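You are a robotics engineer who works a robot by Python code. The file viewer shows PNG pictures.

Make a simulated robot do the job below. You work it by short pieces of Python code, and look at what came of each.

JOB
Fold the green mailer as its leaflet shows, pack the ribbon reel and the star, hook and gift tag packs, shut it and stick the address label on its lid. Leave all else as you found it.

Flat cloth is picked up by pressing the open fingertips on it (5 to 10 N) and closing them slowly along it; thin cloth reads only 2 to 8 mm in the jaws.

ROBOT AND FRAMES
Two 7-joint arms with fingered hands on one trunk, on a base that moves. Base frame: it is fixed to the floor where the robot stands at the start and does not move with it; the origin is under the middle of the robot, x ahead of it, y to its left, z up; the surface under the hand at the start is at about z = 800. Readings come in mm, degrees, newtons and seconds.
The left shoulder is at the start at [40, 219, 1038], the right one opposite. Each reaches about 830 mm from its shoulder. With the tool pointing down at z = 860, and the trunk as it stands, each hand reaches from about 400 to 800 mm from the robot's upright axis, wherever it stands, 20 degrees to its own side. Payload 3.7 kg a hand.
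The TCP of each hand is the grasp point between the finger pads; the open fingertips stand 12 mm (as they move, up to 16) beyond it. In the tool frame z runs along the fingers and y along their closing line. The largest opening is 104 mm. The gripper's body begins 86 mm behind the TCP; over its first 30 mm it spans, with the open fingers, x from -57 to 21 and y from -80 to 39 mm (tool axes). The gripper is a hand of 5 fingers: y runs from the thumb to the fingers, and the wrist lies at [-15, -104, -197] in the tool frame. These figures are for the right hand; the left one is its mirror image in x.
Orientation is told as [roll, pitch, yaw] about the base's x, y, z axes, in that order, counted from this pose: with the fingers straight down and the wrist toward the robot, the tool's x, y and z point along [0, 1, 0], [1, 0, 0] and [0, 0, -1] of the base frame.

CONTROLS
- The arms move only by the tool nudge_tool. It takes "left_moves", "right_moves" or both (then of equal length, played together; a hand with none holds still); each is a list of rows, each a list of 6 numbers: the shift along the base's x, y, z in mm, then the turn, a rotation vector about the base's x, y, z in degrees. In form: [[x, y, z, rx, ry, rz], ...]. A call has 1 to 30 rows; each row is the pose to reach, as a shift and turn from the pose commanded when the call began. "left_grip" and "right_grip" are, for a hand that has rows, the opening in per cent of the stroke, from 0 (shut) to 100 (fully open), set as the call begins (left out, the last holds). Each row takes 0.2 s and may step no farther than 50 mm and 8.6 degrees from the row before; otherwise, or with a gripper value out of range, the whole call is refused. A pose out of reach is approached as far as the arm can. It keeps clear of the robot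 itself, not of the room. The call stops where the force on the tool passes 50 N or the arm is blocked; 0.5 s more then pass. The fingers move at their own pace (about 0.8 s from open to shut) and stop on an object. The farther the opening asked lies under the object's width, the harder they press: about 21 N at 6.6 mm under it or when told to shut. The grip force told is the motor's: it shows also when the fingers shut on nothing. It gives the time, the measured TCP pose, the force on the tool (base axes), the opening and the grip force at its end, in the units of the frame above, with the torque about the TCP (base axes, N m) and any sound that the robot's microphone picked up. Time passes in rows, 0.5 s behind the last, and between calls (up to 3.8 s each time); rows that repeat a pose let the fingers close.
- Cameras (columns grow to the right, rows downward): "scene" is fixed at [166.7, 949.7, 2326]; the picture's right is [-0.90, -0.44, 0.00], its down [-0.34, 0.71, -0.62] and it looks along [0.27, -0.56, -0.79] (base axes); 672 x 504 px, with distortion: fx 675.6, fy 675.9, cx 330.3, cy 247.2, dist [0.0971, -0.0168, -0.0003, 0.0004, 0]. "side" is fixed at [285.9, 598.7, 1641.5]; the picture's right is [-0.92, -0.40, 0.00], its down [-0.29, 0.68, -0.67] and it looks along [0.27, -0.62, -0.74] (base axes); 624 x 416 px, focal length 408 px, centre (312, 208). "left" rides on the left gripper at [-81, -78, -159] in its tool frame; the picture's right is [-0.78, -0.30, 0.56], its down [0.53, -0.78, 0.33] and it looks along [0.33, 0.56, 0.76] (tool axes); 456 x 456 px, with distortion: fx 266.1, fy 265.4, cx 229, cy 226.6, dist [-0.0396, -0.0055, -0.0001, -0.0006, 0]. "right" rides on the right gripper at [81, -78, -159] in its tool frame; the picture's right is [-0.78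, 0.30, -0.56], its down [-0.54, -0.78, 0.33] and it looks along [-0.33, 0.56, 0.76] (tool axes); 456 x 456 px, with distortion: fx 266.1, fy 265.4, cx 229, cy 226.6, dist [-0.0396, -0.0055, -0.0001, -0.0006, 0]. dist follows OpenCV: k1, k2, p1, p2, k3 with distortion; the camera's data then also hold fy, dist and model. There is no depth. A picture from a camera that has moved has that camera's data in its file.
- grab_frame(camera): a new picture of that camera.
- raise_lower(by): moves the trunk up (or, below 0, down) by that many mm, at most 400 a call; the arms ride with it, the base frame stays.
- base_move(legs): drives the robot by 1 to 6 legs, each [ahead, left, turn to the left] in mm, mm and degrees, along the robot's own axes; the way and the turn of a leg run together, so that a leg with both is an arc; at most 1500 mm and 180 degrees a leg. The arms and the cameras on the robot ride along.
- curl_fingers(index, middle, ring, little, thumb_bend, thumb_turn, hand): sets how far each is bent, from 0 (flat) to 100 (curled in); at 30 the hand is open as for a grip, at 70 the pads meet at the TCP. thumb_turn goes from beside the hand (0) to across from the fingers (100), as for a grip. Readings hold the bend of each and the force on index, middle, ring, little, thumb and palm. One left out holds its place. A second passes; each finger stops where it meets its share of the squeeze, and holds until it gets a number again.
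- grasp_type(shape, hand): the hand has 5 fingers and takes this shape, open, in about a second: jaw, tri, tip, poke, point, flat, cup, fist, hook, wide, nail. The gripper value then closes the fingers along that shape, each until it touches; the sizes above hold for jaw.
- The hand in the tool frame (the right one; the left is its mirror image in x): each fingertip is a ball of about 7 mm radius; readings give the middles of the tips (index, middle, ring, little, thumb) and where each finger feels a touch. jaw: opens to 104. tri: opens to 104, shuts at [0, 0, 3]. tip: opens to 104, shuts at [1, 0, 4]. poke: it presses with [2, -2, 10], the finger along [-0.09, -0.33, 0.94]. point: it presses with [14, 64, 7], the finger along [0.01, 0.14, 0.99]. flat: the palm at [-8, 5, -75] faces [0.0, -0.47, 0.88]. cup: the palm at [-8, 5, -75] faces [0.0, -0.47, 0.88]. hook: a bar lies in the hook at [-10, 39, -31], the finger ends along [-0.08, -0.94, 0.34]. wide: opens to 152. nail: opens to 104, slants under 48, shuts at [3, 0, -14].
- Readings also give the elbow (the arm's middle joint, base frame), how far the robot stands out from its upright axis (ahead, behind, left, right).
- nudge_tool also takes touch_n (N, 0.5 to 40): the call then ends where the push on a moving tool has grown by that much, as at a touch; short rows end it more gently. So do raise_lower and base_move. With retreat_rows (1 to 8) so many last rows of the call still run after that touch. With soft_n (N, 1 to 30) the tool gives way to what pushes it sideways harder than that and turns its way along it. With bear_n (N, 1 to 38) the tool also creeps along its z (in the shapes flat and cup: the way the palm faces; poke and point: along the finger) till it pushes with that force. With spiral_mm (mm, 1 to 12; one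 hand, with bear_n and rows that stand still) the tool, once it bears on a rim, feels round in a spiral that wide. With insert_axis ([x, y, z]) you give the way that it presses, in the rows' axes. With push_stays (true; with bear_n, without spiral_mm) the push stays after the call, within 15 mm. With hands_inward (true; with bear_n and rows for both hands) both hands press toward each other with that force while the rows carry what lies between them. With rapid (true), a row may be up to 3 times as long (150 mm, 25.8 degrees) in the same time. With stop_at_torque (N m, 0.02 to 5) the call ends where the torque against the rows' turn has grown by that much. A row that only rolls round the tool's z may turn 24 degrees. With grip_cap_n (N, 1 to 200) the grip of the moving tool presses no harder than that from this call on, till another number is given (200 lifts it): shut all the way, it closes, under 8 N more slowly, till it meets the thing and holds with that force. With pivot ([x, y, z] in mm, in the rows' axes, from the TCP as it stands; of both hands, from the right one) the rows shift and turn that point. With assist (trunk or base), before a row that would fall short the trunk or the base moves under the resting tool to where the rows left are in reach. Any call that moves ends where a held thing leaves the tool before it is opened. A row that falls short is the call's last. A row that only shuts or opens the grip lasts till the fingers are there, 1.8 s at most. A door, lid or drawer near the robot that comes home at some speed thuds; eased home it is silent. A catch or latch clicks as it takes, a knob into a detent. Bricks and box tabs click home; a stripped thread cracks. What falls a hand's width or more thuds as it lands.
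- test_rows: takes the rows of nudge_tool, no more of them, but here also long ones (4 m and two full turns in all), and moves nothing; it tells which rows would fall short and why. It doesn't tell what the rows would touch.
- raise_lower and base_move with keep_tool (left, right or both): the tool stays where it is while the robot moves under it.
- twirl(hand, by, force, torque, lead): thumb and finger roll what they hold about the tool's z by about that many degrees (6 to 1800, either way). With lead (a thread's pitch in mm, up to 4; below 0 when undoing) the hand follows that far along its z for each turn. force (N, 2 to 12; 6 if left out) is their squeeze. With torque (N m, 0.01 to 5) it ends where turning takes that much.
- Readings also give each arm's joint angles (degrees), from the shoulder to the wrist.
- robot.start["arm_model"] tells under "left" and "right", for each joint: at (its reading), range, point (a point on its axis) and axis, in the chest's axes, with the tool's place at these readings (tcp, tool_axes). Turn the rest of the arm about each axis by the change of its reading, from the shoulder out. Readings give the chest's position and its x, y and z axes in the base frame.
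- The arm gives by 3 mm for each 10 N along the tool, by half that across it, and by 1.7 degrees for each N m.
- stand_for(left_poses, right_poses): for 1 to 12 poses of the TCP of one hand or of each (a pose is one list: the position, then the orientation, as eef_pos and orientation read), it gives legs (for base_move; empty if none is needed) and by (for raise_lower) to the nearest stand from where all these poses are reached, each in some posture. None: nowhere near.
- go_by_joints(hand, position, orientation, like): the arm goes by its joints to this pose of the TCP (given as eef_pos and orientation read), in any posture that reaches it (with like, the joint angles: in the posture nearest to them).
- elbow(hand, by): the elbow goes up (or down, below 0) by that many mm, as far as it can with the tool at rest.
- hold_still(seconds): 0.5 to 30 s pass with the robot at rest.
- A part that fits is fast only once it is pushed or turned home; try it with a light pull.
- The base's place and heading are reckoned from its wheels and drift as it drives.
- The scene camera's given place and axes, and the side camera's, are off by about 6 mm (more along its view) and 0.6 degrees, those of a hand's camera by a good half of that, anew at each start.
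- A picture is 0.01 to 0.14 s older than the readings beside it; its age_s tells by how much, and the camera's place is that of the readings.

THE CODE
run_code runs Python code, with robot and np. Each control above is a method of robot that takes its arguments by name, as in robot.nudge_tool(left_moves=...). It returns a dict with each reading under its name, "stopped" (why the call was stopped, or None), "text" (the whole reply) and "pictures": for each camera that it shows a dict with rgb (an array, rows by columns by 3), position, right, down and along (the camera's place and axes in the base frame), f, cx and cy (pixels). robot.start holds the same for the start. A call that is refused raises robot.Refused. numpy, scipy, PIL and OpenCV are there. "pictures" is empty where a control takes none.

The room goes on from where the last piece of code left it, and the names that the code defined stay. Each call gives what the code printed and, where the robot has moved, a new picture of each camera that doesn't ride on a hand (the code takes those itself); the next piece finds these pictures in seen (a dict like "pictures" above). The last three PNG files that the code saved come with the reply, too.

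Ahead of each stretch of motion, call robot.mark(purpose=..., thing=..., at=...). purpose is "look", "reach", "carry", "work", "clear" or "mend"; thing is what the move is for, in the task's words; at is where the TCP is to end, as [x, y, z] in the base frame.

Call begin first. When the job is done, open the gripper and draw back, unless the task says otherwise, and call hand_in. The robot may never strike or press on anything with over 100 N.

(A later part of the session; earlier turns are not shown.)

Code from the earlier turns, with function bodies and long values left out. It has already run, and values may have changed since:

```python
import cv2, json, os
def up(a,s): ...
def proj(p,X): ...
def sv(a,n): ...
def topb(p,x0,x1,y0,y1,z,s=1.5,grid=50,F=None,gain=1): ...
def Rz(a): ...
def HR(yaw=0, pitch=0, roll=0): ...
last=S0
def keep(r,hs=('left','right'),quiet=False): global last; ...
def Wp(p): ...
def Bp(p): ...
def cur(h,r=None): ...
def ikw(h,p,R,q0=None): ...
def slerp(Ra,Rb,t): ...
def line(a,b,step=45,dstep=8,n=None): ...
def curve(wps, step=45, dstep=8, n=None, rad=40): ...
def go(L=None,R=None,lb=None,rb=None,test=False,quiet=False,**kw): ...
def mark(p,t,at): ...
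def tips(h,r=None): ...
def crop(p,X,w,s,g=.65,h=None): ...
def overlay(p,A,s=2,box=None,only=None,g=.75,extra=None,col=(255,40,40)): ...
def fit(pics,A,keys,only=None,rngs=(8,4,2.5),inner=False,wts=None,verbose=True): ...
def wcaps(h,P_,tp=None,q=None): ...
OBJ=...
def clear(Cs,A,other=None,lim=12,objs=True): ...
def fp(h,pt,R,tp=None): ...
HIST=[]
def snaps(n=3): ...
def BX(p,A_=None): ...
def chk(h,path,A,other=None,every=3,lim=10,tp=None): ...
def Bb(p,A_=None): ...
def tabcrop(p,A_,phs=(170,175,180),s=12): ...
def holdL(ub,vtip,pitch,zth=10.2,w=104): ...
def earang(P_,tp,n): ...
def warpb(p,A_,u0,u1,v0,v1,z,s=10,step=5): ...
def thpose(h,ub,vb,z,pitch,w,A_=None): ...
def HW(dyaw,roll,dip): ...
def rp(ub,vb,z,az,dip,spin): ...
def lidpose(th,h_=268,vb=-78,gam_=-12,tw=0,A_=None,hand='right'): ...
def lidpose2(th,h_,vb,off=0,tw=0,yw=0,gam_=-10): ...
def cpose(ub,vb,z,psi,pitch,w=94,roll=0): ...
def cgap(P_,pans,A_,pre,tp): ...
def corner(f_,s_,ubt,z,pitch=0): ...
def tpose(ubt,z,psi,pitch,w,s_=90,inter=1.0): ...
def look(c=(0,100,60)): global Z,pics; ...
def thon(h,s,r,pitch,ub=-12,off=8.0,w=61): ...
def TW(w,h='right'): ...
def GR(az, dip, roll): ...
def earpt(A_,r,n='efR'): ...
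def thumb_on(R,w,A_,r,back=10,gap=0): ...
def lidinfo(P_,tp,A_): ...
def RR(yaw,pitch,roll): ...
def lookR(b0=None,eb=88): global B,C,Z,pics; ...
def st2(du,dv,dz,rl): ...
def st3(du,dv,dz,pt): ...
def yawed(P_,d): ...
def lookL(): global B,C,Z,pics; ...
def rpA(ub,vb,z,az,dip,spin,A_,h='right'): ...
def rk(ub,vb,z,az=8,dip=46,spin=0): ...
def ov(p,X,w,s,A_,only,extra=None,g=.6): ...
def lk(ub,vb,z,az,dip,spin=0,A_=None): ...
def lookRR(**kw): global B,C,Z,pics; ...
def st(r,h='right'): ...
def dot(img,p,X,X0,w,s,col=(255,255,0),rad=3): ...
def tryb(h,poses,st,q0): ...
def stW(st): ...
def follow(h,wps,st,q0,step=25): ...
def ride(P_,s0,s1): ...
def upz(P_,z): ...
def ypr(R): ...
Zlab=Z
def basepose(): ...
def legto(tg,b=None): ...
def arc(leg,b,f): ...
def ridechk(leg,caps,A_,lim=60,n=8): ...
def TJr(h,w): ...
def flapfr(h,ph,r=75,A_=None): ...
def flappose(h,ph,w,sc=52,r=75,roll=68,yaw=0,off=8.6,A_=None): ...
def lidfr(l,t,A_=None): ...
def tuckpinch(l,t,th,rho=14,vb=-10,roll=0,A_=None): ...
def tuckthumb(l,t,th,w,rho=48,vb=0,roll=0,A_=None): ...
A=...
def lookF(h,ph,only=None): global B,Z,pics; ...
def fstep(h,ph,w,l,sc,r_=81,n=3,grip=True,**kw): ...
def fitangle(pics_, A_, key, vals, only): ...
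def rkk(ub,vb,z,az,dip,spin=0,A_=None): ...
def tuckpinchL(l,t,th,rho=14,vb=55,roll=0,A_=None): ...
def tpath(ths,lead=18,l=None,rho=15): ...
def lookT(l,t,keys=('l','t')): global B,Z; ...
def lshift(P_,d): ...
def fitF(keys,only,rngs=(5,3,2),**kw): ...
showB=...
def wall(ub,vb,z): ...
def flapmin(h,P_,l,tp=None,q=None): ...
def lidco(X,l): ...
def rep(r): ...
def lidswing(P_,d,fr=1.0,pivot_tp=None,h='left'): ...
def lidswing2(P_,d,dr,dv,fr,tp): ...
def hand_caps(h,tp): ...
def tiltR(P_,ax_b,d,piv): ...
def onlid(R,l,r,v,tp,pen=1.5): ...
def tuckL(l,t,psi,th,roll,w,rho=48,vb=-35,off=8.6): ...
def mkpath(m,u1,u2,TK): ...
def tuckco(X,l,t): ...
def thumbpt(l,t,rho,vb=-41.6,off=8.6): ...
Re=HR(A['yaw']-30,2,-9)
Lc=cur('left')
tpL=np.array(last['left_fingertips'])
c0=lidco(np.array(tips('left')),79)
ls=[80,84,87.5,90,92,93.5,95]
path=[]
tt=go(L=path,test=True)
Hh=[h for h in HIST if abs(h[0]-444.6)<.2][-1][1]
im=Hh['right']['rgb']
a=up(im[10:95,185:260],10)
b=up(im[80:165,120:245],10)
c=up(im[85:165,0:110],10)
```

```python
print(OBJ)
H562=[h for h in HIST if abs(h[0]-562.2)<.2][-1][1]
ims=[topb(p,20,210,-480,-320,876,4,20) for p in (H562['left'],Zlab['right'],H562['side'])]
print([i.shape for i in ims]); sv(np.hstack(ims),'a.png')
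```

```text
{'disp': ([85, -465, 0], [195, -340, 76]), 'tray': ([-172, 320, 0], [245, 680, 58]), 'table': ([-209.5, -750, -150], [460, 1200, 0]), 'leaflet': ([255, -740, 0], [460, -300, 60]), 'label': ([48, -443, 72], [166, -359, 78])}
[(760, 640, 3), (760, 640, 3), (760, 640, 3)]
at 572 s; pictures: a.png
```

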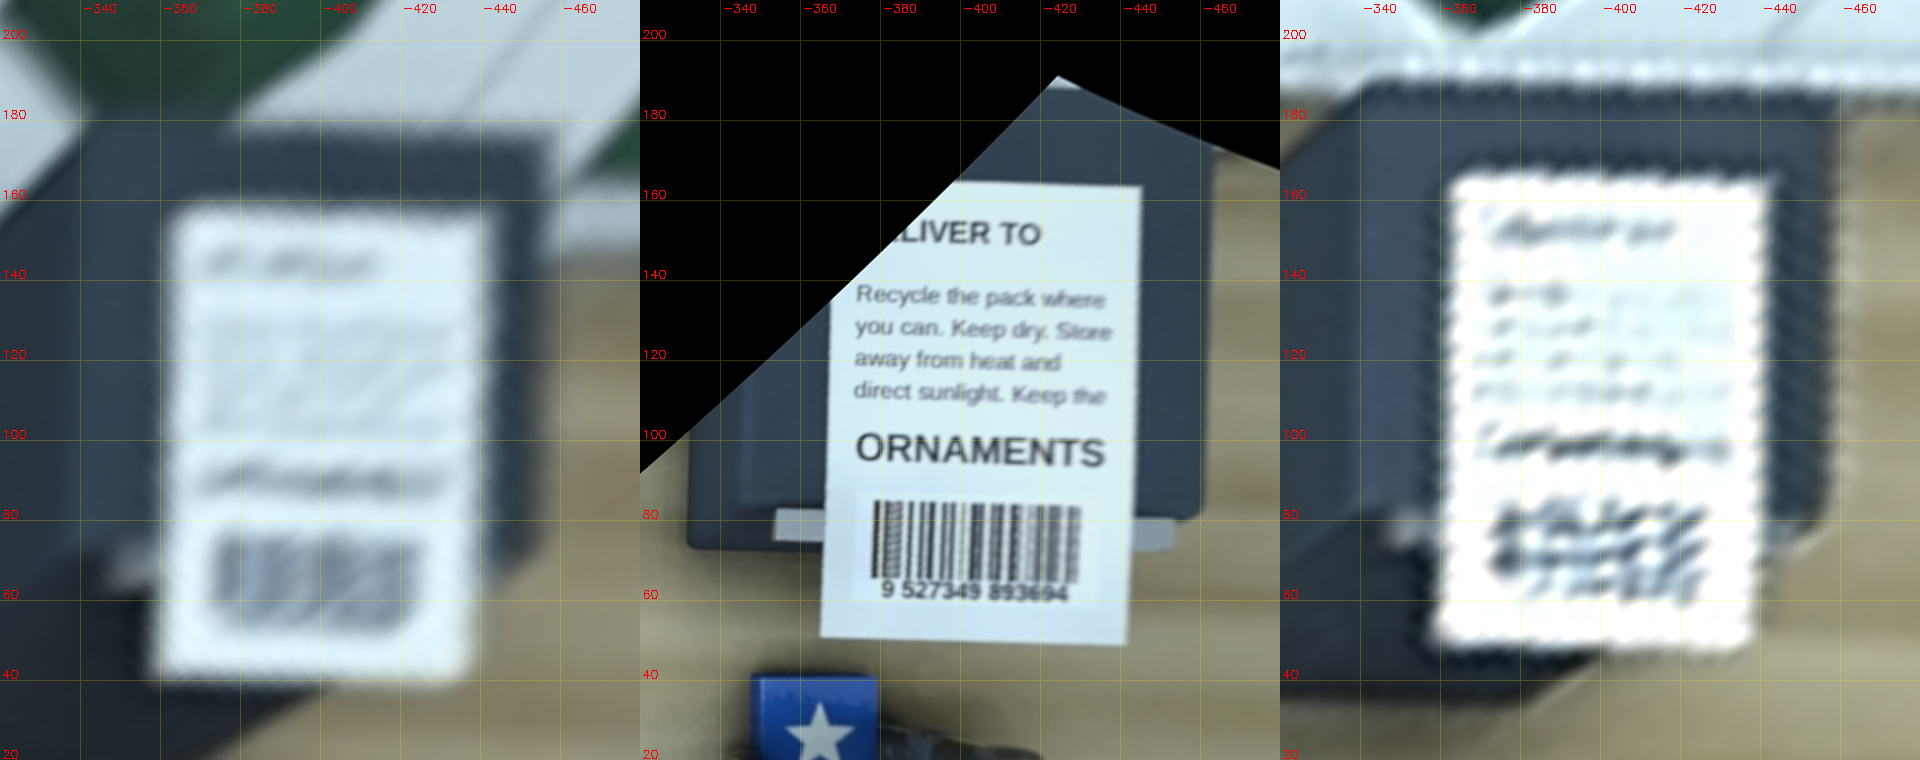

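```python
OBJ['disp']=([78,-463,0],[188,-343,75]); OBJ['label']=([44,-441,75],[160,-363,77]); OBJ['plate']=([69,-452,70],[80,-351,75.5])
tpTri=lambda w: np.array([[6.5,w/2+7.4,4],[-10,w/2+7.4,4.2],[-24.8,-7.2,-54.7],[-37,-9.6,-62.9],[0,-w/2-7.4,2.6]])
Rc_=cur('right'); print(ypr(Rc_[1]),Rc_[0].round(),last['right_joint angles'])
LabYaw=-1.7
def LabPick(pitch=62,yaw=0): return (np.array([57.,-401.5,77.6]),HR(LabYaw+yaw,pitch,0))
for pitch,yaw in ((62,0),(58,0),(62,8)):
  for Ab in ({**A,'du':-92,'dv':-55,'yaw':11},):
    Pk=LabPick(pitch,yaw); Pre=(Pk[0]+[-55,0,6],Pk[1])
    mid=(np.array([-55.,-300,125]),slerp(Rc_[1],Pk[1],.5))
    Up=(Pk[0]+[-15,0,60],Pk[1]); Pl=(BX([-45,-19,111],Ab),HR(Ab['yaw']+yaw,74,0)); Ab_=(Pl[0]+[0,0,25],Pl[1])
    way=curve([Rc_,mid,Pre],step=45)+line(Pre,Pk)+line(Pk,Up)+curve([Up,(np.array([-30.,-330,150]),slerp(Up[1],Pl[1],.3)),Ab_])+[Pl]
    print(pitch,yaw,len(way),go(R=way,test=True).split('\n')[0][:250])
    chk('right',way,Ab,every=2,lim=25,tp=tpTri(30))
```

```text
[38. 36. 13.] [ -64. -203.   94.] [84.9, 53.2, -101.8, 100.5, 42.2, -1.4, 52.5]
62 0 21 every row is in reach
r 0 [ -61. -231.  103.] e0 m38 [63, 57, -74, 106, 40, -13, 42] {}
r 2 [ -55. -286.  118.] e0 m32 [35, 55, -42, 112, 15, -23, 51] {}
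r 4 [ -31. -344.  107.] e0 m34 [19, 44, -24, 110, -7, -25, 54] {}
r 6 [   2. -402.   84.] e0 m45 [14, 25, -8, 99, -30, -16, 54] {}
r 8 [  57. -402.   78.] e0 m44 [23, 21, -9, 84, -34, -10, 55] {'t3-label': 10.8, 'm3-label': 11.4, 'i3-label': 11.5, 'm3-plate': 12.9, 'i3-plate': 13.0, 'i3-disp': 14.6, 'm3-disp': 14.6}
r 10 [  42. -402.  138.] e0 m49 [26, 31, -16, 95, -24, -23, 56] {}
r 12 [ -15. -343.  147.] e0 m35 [17, 28, -16, 109, -29, -27, 55] {}
r 14 [ -54. -272.  147.] e0 m28 [14, 22, -22, 116, -41, -31, 59] {}
r 16 [ -86. -196.  142.] e0 m26 [14, 19, -35, 118, -57, -37, 69] {}
r 18 [-117. -120.  138.] e0 m28 [18, 16, -50, 116, -69, -46, 76] {}
r 20 [-133.  -82.  111.] e0 m34 [20, 15, -59, 110, -78, -51, 85] {'t2-f': -2.7, 't2-l': 0.5, 't2-t': 0.5, 't3-f': 0.7, 't3-l': 2.3, 't3-t': 2.3, 't1-f': 24.0}
58 0 21 every row is in reach
r 0 [ -61. -231.  103.] e0 m39 [64, 57, -75, 105, 41, -13, 42] {}
r 2 [ -55. -286.  118.] e0 m32 [38, 56, -45, 112, 18, -25, 51] {}
r 4 [ -31. -344.  107.] e0 m34 [23, 47, -27, 110, -3, -28, 55] {}
r 6 [   2. -402.   84.] e0 m44 [16, 31, -13, 100, -25, -23, 56] {}
r 8 [  57. -402.   78.] e0 m49 [25, 26, -15, 86, -27, -17, 55] {'t3-label': 9.9, 'm3-label': 10.4, 'i3-label': 10.5, 'm3-plate': 11.9, 'i3-plate': 12.0, 'm3-disp': 13.2, 'i3-disp': 13.3}
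r 10 [  42. -402.  138.] e0 m48 [29, 34, -20, 96, -16, -28, 53] {}
r 12 [ -15. -343.  147.] e0 m33 [19, 31, -18, 111, -23, -32, 54] {}
r 14 [ -54. -272.  147.] e0 m27 [15, 24, -23, 117, -36, -34, 57] {}
r 16 [ -86. -196.  142.] e0 m26 [15, 19, -35, 118, -54, -38, 66] {}
r 18 [-117. -120.  138.] e0 m28 [18, 16, -50, 116, -68, -46, 76] {}
r 20 [-133.  -82.  111.] e0 m34 [20, 15, -59, 110, -78, -51, 85] {'t2-f': -2.7, 't2-l': 0.5, 't2-t': 0.5, 't3-f': 0.7, 't3-l': 2.3, 't3-t': 2.3, 't1-f': 24.0}
62 8 21 every row is in reach
r 0 [ -61. -231.  103.] e0 m39 [66, 57, -78, 105, 42, -10, 42] {}
r 2 [ -55. -286.  118.] e0 m34 [38, 57, -45, 110, 21, -18, 48] {}
r 4 [ -31. -343.  107.] e0 m37 [21, 48, -25, 107, 3, -17, 50] {}
r 6 [   2. -402.   84.] e0 m48 [14, 31, -9, 96, -13, -8, 45] {}
r 8 [  57. -402.   78.] e0 m51 [25, 28, -13, 81, -13, -3, 44] {'t3-label': 10.8, 'm3-label': 11.4, 'i3-label': 11.5, 'm3-plate': 12.9, 'i3-plate': 13.0, 'm3-disp': 14.2, 'i3-disp': 14.9}
r 10 [  42. -402.  138.] e0 m52 [27, 36, -17, 92, -8, -13, 47] {}
r 12 [ -15. -343.  147.] e0 m37 [17, 31, -14, 107, -12, -18, 46] {}
r 14 [ -54. -272.  147.] e0 m29 [12, 23, -17, 115, -22, -20, 46] {}
r 16 [ -86. -196.  142.] e0 m26 [10, 16, -25, 118, -40, -21, 55] {}
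r 18 [-117. -120.  138.] e0 m27 [12, 15, -39, 117, -63, -28, 73] {}
r 20 [-133.  -82.  111.] e0 m32 [17, 17, -53, 112, -77, -38, 89] {'t2-f': -2.7, 't2-l': 0.5, 't2-t': 0.5, 't3-f': 0.8, 't3-l': 2.3, 't3-t': 2.3, 't1-f': 23.9}
at 572 s; pictures: scene, side
```

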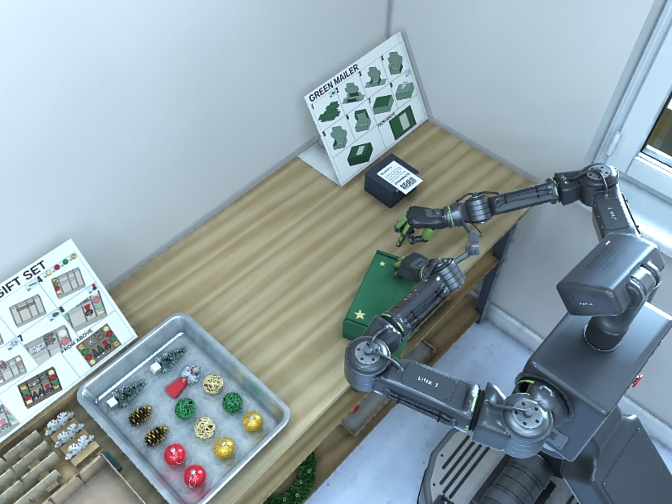

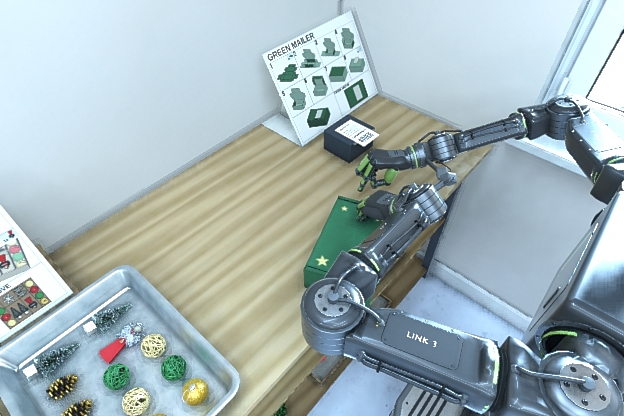

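```python
Lc=cur('left'); tpL=TJr('left',70); print(last['left_joint angles'])
def pushL(ub,vb,z,psi,th,roll): return fp('left',BX([ub,vb,z]),HR(A['yaw']+psi,th,roll),tpL[4])
for psi,th,roll,vb in ((-45,22,-25,75),(-50,22,-30,75),(-55,22,-25,70)):
    P1=(Lc[0]+Rz(A['yaw'])@np.array([-4,8,22.]),Lc[1]); P2=pushL(-100,vb-20,86,psi,th-6,roll); P3=pushL(-97,vb,68,psi,th,roll); P4=pushL(-88+68,vb+3,68,psi-3,th,roll)
    pl=curve([Lc,P1,P2,P3],step=34,rad=22); pp=line(P3,P4,n=5)
    print(psi,th,roll,len(pl),go(L=pl+pp,test=True).split('\n')[0][:200])
    chk('left',pl+pp[:1],A,every=1,lim=14,tp=tpL)
```

```text
[89.4, 21.5, -91.1, 113.2, 49.8, -77.1, 89.4]
-45 22 -25 5 every row is in reach
l 0 [-186. -130.  109.] e0 m25 [88, 27, -87, 119, 50, -77, 87] {}
l 1 [-197. -111.  107.] e0 m19 [79, 35, -80, 125, 46, -72, 80] {}
l 2 [-207.  -91.  104.] e0 m15 [69, 43, -73, 129, 44, -64, 72] {}
l 3 [-218.  -71.  100.] e0 m12 [59, 51, -66, 132, 45, -53, 64] {'t3-f': 13.8}
l 4 [-227.  -46.   86.] e0 m10 [47, 58, -60, 134, 39, -40, 59] {'r3-l': 6.8, 'm3-l': 10.0, 't3-f': 10.2, 'l3-l': 10.7, 't2-f': 13.0}
l 5 [-213.  -40.   86.] e0 m13 [46, 58, -58, 131, 45, -39, 53] {'t3-f': -5.2, 't2-f': -0.9, 't3-t': 1.0, 't3-l': 2.5, 'r3-l': 6.5, 't2-l': 6.5, 't2-t': 6.5}
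-50 22 -30 6 every row is in reach
l 0 [-185. -132.  108.] e0 m26 [88, 26, -87, 118, 50, -76, 86] {}
l 1 [-194. -117.  108.] e0 m21 [80, 34, -80, 123, 48, -71, 80] {}
l 2 [-203. -103.  105.] e0 m18 [71, 40, -74, 126, 48, -64, 72] {}
l 3 [-211.  -88.  103.] e0 m17 [63, 47, -67, 127, 51, -55, 62] {}
l 4 [-220.  -72.   99.] e0 m16 [56, 53, -62, 128, 57, -44, 51] {'r3-l': 13.4, 't3-f': 13.6}
l 5 [-228.  -49.   86.] e0 m15 [46, 59, -59, 129, 58, -31, 42] {'r3-l': 4.8, 'l3-l': 7.1, 'm3-l': 9.4, 't2-f': 9.9, 't3-f': 10.2}
l 6 [-214.  -43.   86.] e0 m19 [46, 59, -58, 125, 65, -31, 35] {'t3-f': -5.2, 't2-f': -3.4, 't3-t': 1.0, 't3-l': 1.6, 't2-l': 3.7, 't2-t': 3.7, 'r3-l': 4.5}
-55 22 -25 6 every row is in reach
l 0 [-185. -133.  108.] e0 m26 [88, 26, -87, 118, 50, -76, 86] {}
l 1 [-194. -120.  108.] e0 m22 [81, 33, -81, 122, 48, -71, 78] {}
l 2 [-203. -107.  105.] e0 m19 [73, 39, -75, 125, 49, -64, 69] {}
l 3 [-211.  -94.  103.] e0 m17 [66, 45, -69, 127, 52, -56, 59] {}
l 4 [-220.  -79.   99.] e0 m17 [59, 50, -64, 127, 58, -47, 47] {'t3-f': 13.6}
l 5 [-228.  -56.   86.] e0 m15 [49, 57, -60, 129, 59, -35, 38] {'r3-l': 7.0, 't3-f': 10.2, 'm3-l': 10.2, 't2-f': 10.3, 'l3-l': 10.8}
l 6 [-214.  -51.   86.] e0 m19 [48, 56, -58, 125, 65, -35, 31] {'t3-f': -5.2, 't2-f': -2.6, 't3-t': 1.0, 't3-l': 1.6, 't2-l': 4.4, 't2-t': 4.4, 'r3-l': 6.7}
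at 572 s; pictures: scene, side
```

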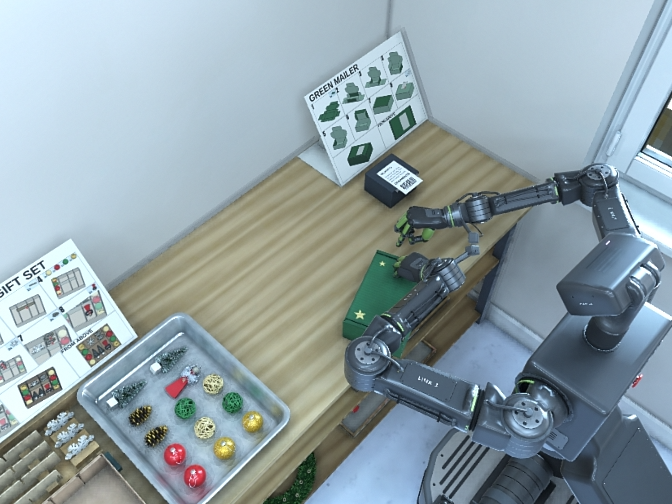

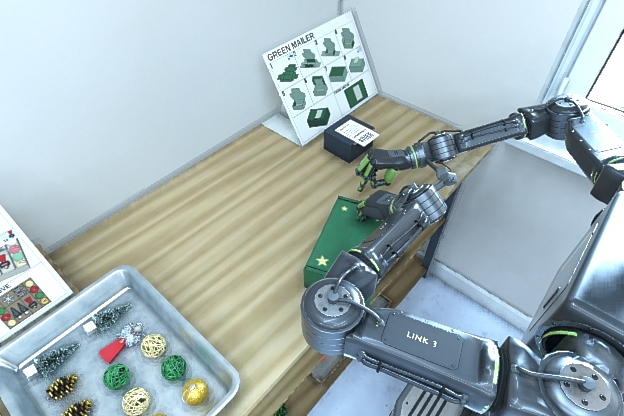

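```python
lb=path[-1]; print((Lc[0]-lb[0]).round(1))
psi,th,roll,vb=-47,24,-22,75
P1=(Lc[0]+Rz(A['yaw'])@np.array([-4,8,20.]),Lc[1]); P2=pushL(-100,vb-20,86,psi,th-6,roll); P3=pushL(-97,vb,71,psi,th,roll); P4=pushL(-88+72,vb+3,71,psi-3,th,roll)
pl=curve([lb,P1,P2,P3],step=32,rad=22); pp=line(P3,P4,n=5)
Rc_=cur('right'); Pk=LabPick(62,0); Pre=(Pk[0]+[-58,0,8],Pk[1])
mid=(np.array([-55.,-300,120]),slerp(Rc_[1],Pk[1],.5))
pr=curve([Rc_,mid,Pre],n=len(pl)+3)
tt=go(L=pl+pp,R=pr,lb=lb,test=True); print(len(pl),tt[:100])
chk('left',pl,A,other=pr,every=1,lim=14,tp=tpL)
if tt.startswith('every row'):
    mark('work','green mailer: slide it back from the table edge (right hand on its way to the address label)',P4[0])
    r=go(L=pl+pp,R=pr,lb=lb,quiet=True)
    rep(r); print(Bb(tips('left')[4]).round(1),cur('right')[0].round(1),ypr(cur('right')[1]),r['right_joint angles'])
    Z=snaps(4)
    sv(np.hstack([up(Z['left']['rgb'],2),up(Z['right']['rgb'],2)]),'a.png')
    sv(np.hstack([topb(Z[c],-230,60,-220,120,880,2.5,50) for c in('scene','side')]),'b.png')
```

```text
[ 1.6 -0.4  4.8]
5 every row is in reach
left fingertips at the last pose, as now bent (base frame): [[462.0, 30.0, 906
l 0 [-185. -132.  107.] e0 m26 [88, 26, -87, 118, 50, -77, 87] {}
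l 1 [-197. -112.  106.] e0 m19 [79, 34, -81, 125, 45, -72, 80] {}
l 2 [-208.  -93.  104.] e0 m14 [70, 42, -73, 130, 42, -65, 72] {}
l 3 [-219.  -72.  101.] e0 m11 [60, 50, -66, 133, 43, -54, 63] {'t3-f': 13.9}
l 4 [-228.  -47.   90.] e0 m9 [47, 58, -60, 135, 37, -41, 58] {'t3-f': 10.2, 'r3-l': 14.0}
575.1 None L [ 9.2 50.5 91.2] [0.1, 0.0, 0.0, 0.1, 0.0, 0.0] [ 0.3  0.2 -0.4] | anchor [  20.2 -362.3   84.2] [-0.3  0.2 -0.4] 0.0
[-15.8  78.6  71.6] [  -1.8 -401.8   84.2] [-2. 62.  0.] [14.8, 32.3, -15.3, 99.4, -42.9, -21.1, 74.6]
at 575 s; pictures: scene, side, a.png, b.png
```

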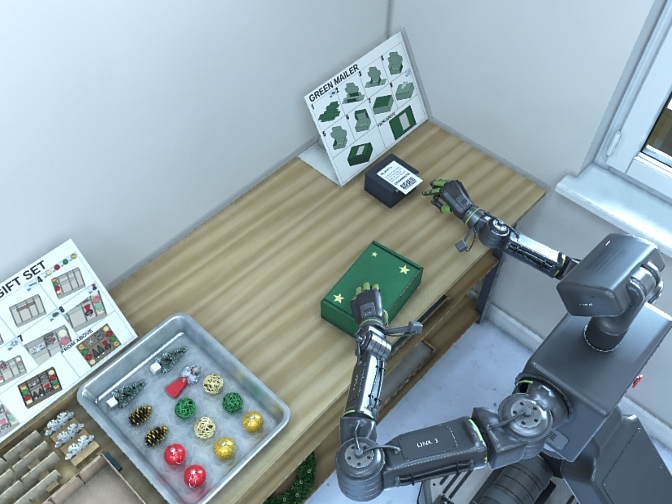

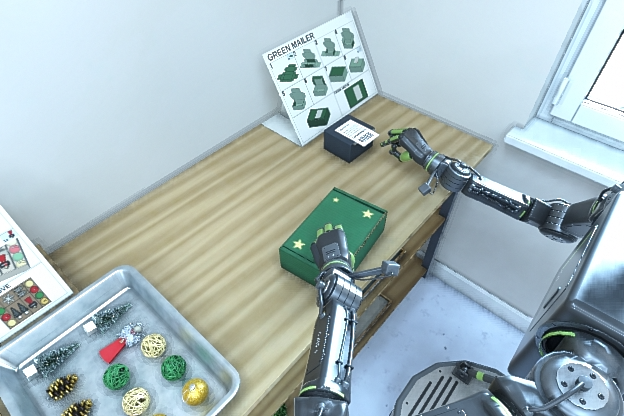

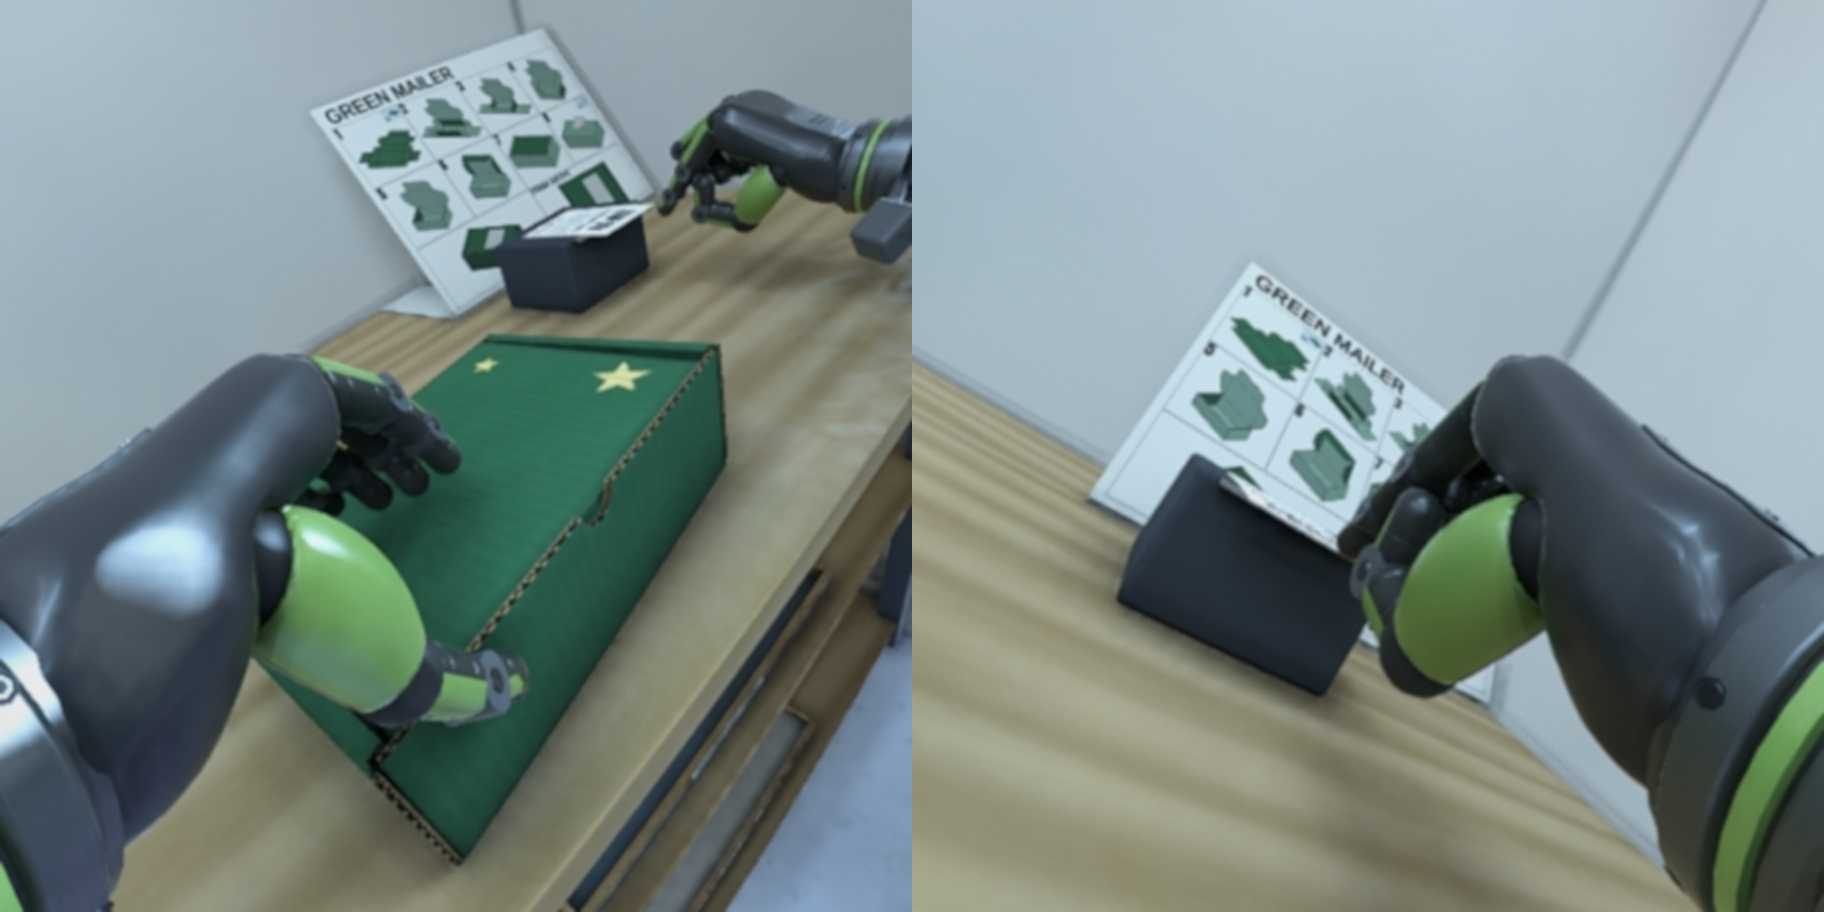

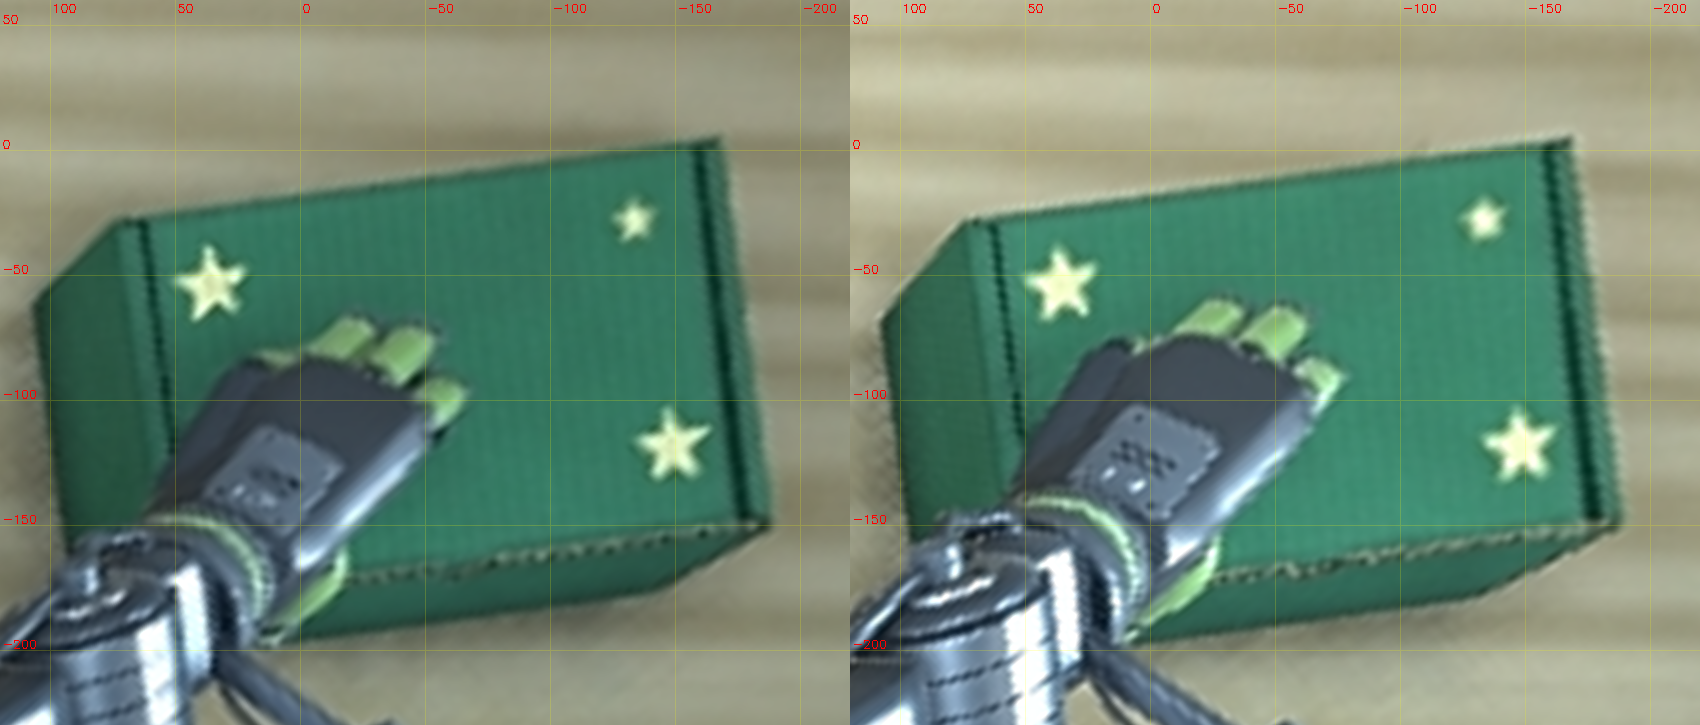

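```python
A.update(du=-94.5,dv=-58.5,yaw=7.8,l=93.5,t=87)
Z=snaps(6)
B2=fitF(['du','dv','yaw'],['base','f','b','l'],rngs=(5,3,2))
Bl=fit([Z['left']],B2,['du','dv','yaw'],rngs=(4,3,2),only=['base','f'])
cor=np.array([[45.6,-362.8,76],[43.4,-439.2,76],[158.4,-442.6,76],[160.6,-366.2,76]])
def dots(p,X,w,s,pts,g=.7):
    uv0=proj(p,Wp(X)); im=crop(p,X,w,s,g=g).copy()
    for e in (proj(p,Wp(np.array(pts)))-uv0+w/2)*s: cv2.circle(im,(int(e[0]),int(e[1])),3,(255,0,0),-1)
    return im
ex=np.vstack([cor,[tips('right')[0]]])
sv(np.hstack([dots(Z['left'],[60,-400,76],110,8,ex),dots(Z['right'],[45,-390,70],110,8,ex)]),'a.png')
print(Bp(Z['right']['position']).round(1),Bp(Z['left']['position']).round(1))
sv(np.hstack([overlay(Z['left'],Bl,2,only=['base','f','b','l']),ov(Z['side'],BX([0,0,60]),152,6,{**B2,'du':B2['du']+4,'dv':B2['dv']+3.3},['base','f','b','l'])]),'b.png')
```

```text
fit {'du': (-89.8, 0.2), 'dv': (-57.5, 0.5), 'yaw': (7.9, 0.1)} n [81, 79] med 0.03
fit {'du': (-93.4, 0.4), 'dv': (-64.3, 1.7), 'yaw': (7.5, 0.2)} n [29] med 0.03
[-184.6 -310.9   89.9] [-289.1   37.7  220.9]
at 575 s; pictures: a.png, b.png
```

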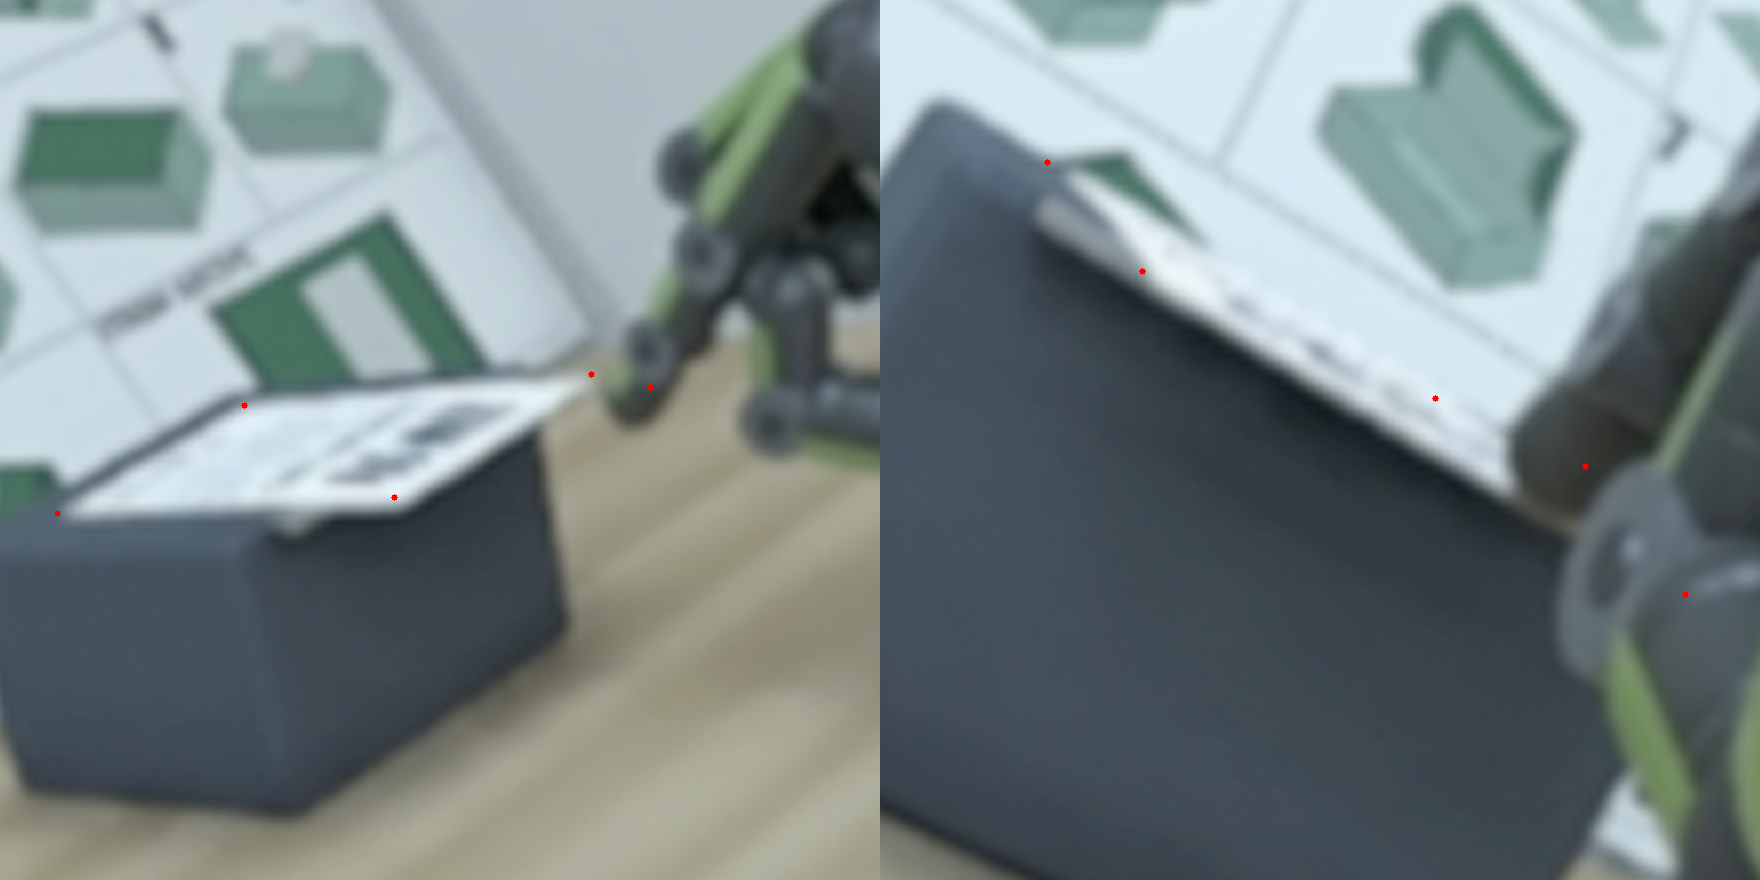

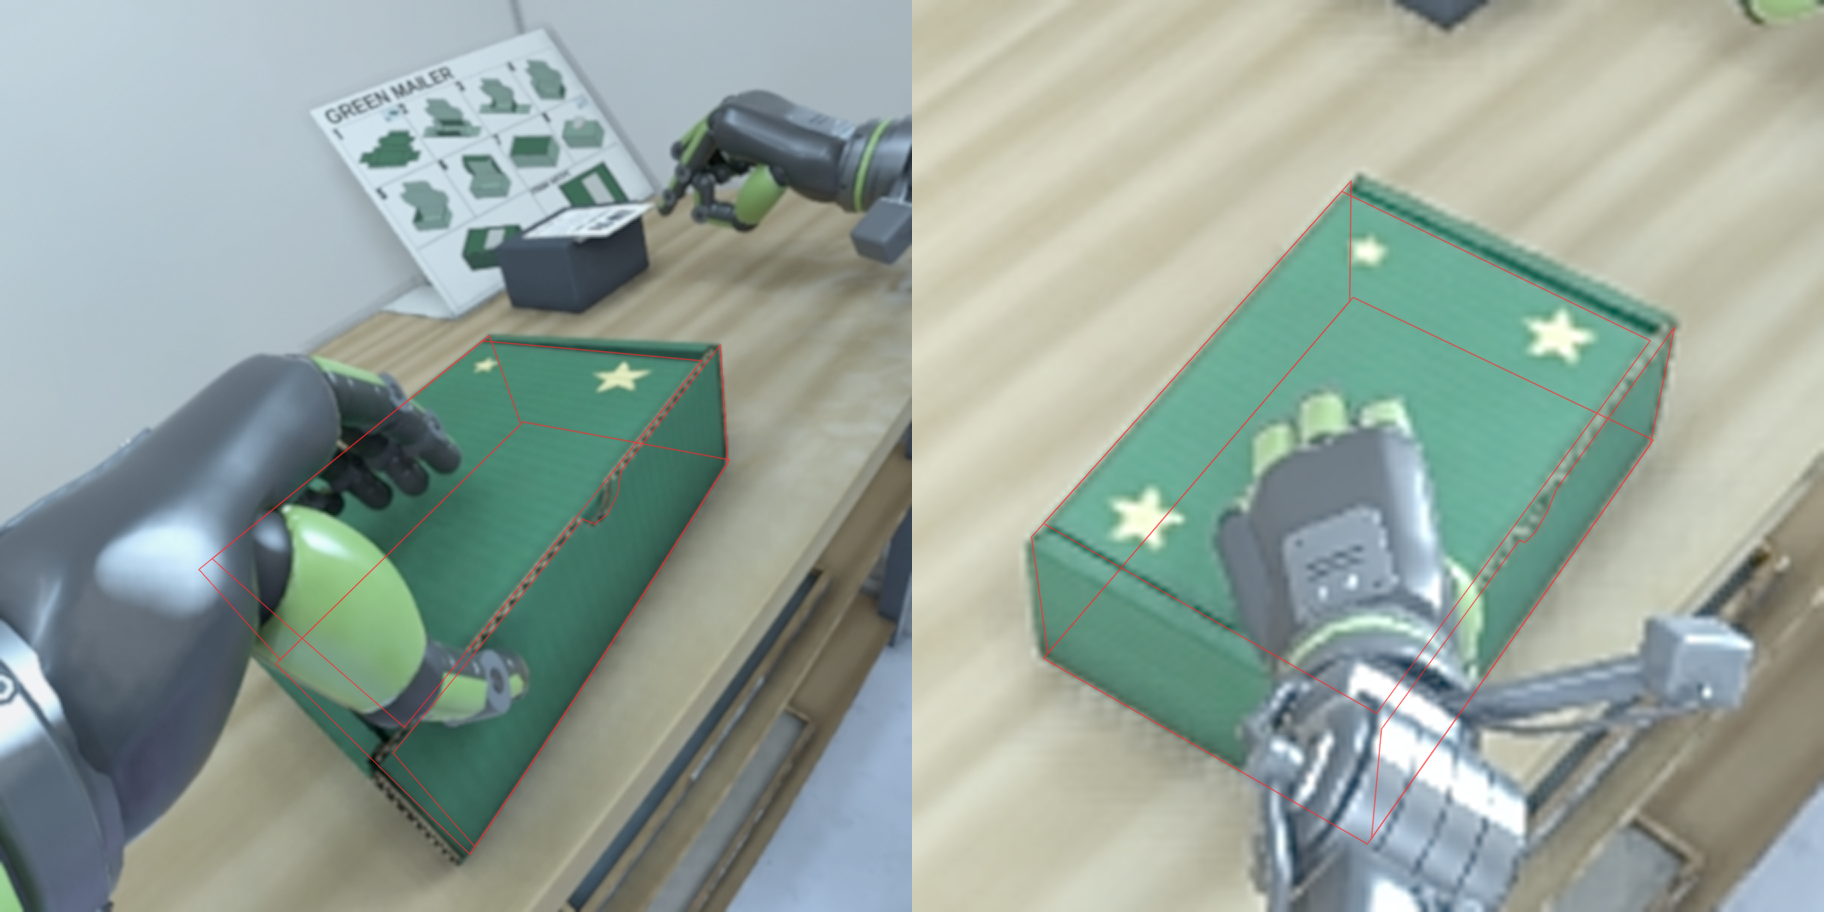

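```python
A.update(du=-93.6,dv=-61,yaw=7.8)
mark('reach','address label',[57,-403,77.6])
r=keep(robot.grasp_type(shape='tri',hand='right'),quiet=True)
print(r['right_fingertips'],r['right_gripper_width'])
def pressL(ub,vb,z,psi=-55,th=-5,roll=-12,w=70): return fp('left',BX([ub,vb,z]),HR(A['yaw']+psi,th,roll),TJr('left',w)[1])
Lc=cur('left'); Hv=pressL(42,38,120); Pr=pressL(42,-19,89)
pl=curve([Lc,lshift(Lc,(-6,2,34)),Hv],step=30,rad=20)
chk('left',pl,A,every=1,lim=14)
Pl=(BX([-45,-19,108]),HR(A['yaw'],74,0)); qR=ikw('right',*Pl)[0]
print(clear(wcaps('left',Pr,q=ikw('left',*Pr)[0]),A,wcaps('right',Pl,tp=tpTri(0),q=qR),lim=40))
print(go(L=pl+[Pr],test=True)[:100])
Z=snaps(4)
ex=np.vstack([cor+[0,-2,0],tips('right')])
sv(np.hstack([dots(Z['left'],[30,-400,76],160,5.5,ex),dots(Z['right'],[45,-390,70],220,4,ex)]),'a.png')
```

```text
[[7.3, 53.8, 4.3], [-9.0, 51.2, 5.1], [-24.8, -7.2, -54.7], [-35.6, -9.6, -63.0], [0.3, -55.5, 3.1]] 95.8
l 0 [-157.  -15.  116.] e0 m25 [70, 60, -77, 119, 65, -29, 38] {'t3-f': 11.0}
l 1 [-146.  -11.  126.] e0 m30 [68, 56, -67, 114, 78, -41, 25] {}
l 2 [-132.   -6.  127.] e0 m37 [68, 50, -61, 107, 83, -53, 16] {}
l 3 [-119.   -2.  128.] e0 m45 [71, 45, -61, 99, 86, -62, 10] {}
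l 4 [-106.    2.  129.] e0 m47 [76, 41, -64, 91, 90, -68, 5] {}
l 5 [-92.   6. 130.] e0 m41 [81, 36, -68, 82, 93, -74, -1] {}
{'m3-l': 3.3, 'r3-l': 3.6, 'i3-l': 7.8, 'l3-l': 12.5, 'l3-b': 14.4, 'm2-l': 14.6, 't3-l': 15.8}
every row is in reach
left fingertips at the last pose, as now bent (base frame): [[508.0, -30.0, 89
at 576 s; pictures: scene, side, a.png
```

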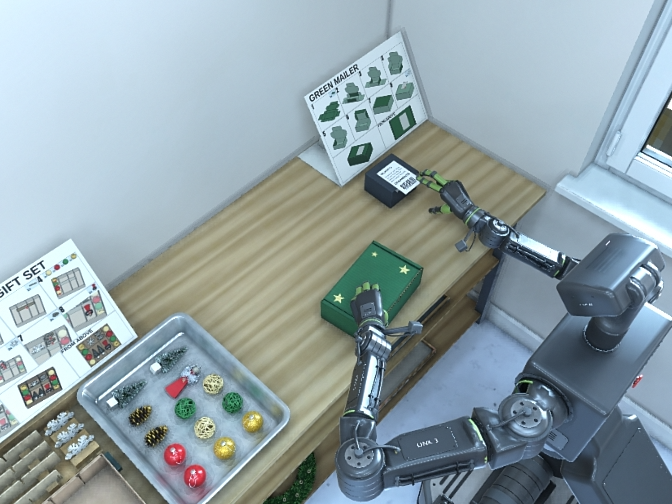

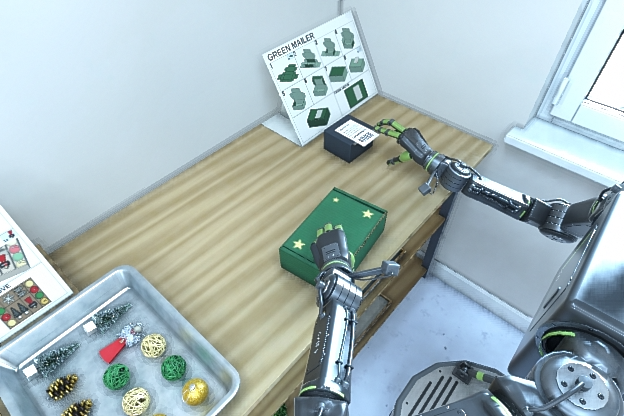

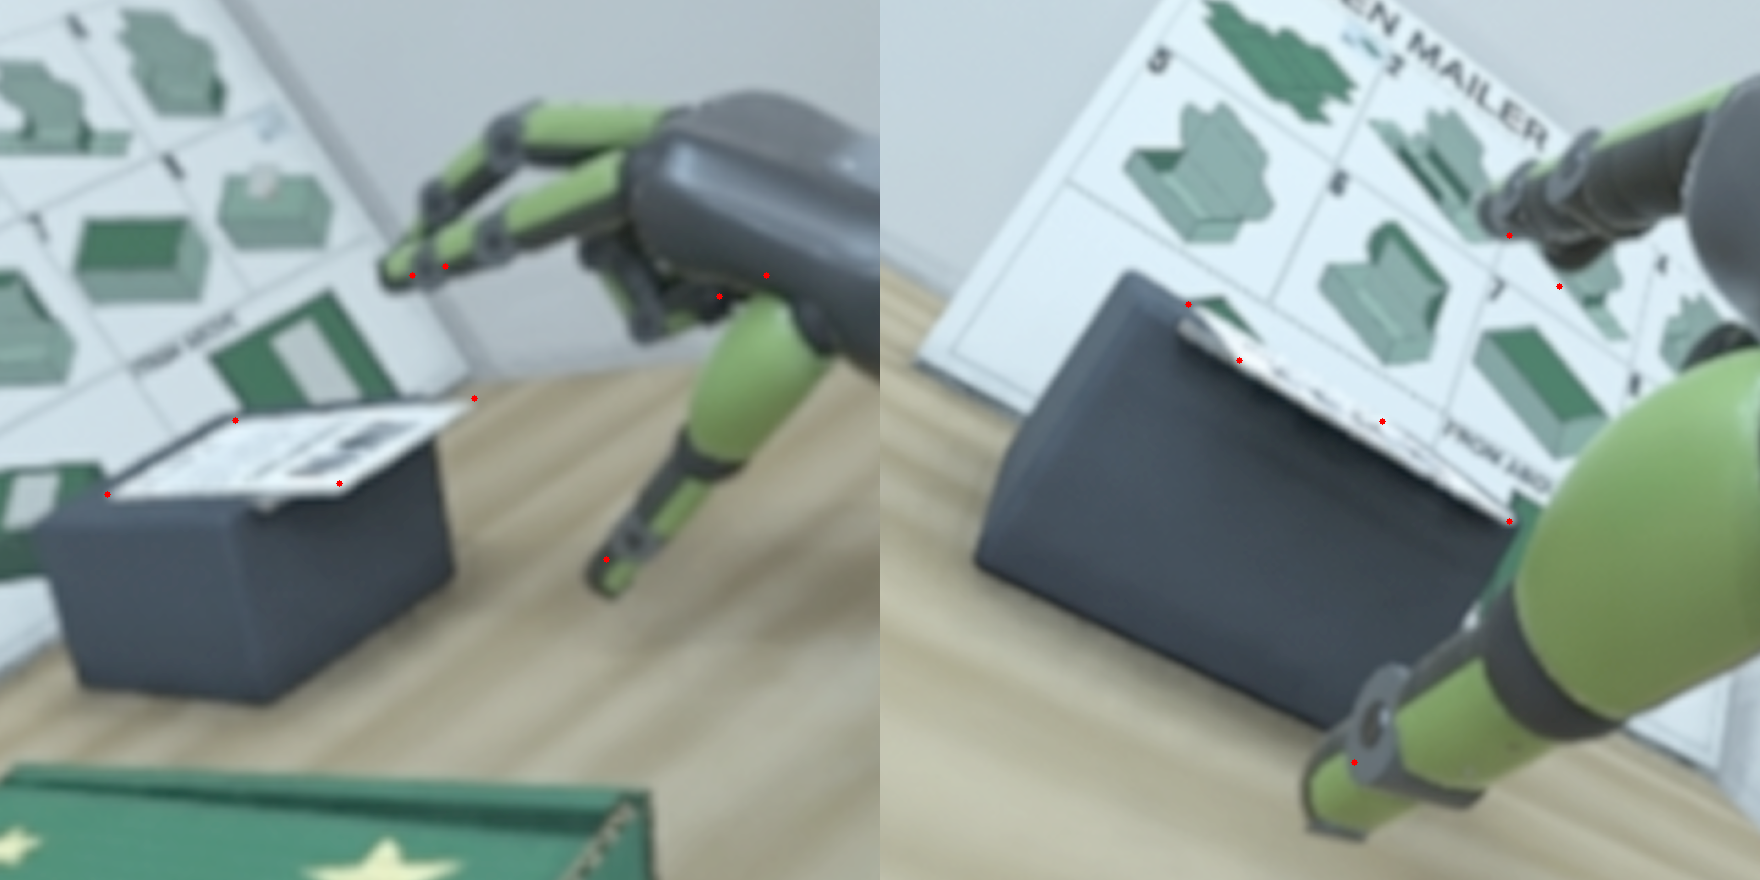

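```python
Rc_=cur('right'); Pk=(np.array([56.5,-403.,77.6]),HR(-1.7,62,0))
pr=[(Rc_[0]+(Pk[0]-Rc_[0])*np.array([s,min(1,2*s),min(1,1.6*s)]),slerp(Rc_[1],Pk[1],s)) for s in (.15,.38,.62,.82,.95,1)]
r=go(L=pl,R=pr,quiet=True,right_grip=27)
print(r['stopped'],cur('right')[0].round(1),r['right_gripper_width'],r['right_finger forces'],np.array(tips('right')).round(1).tolist())
Z=snaps(4)
ex=np.vstack([cor+[0,-2,0],tips('right')])
sv(np.hstack([up(Z['left']['rgb'],2),dots(Z['right'],[52,-400,76],152,6,ex)]),'a.png')
sv(np.hstack([dots(Z[c],[52,-400,76],80,10,ex+[4,3.3,0]) for c in ('scene','side')]),'b.png')
```

```text
None [  57.  -403.6   78.3] 28.0 [0.0, 0.0, 0.0, 0.0, 0.0, 0.1] [[69.9, -395.6, 92.6], [69.1, -411.9, 95.6], [3.5, -427.5, 97.6], [-2.1, -437.6, 100.6], [50.0, -403.5, 57.5]]
at 578 s; pictures: scene, side, a.png, b.png
```

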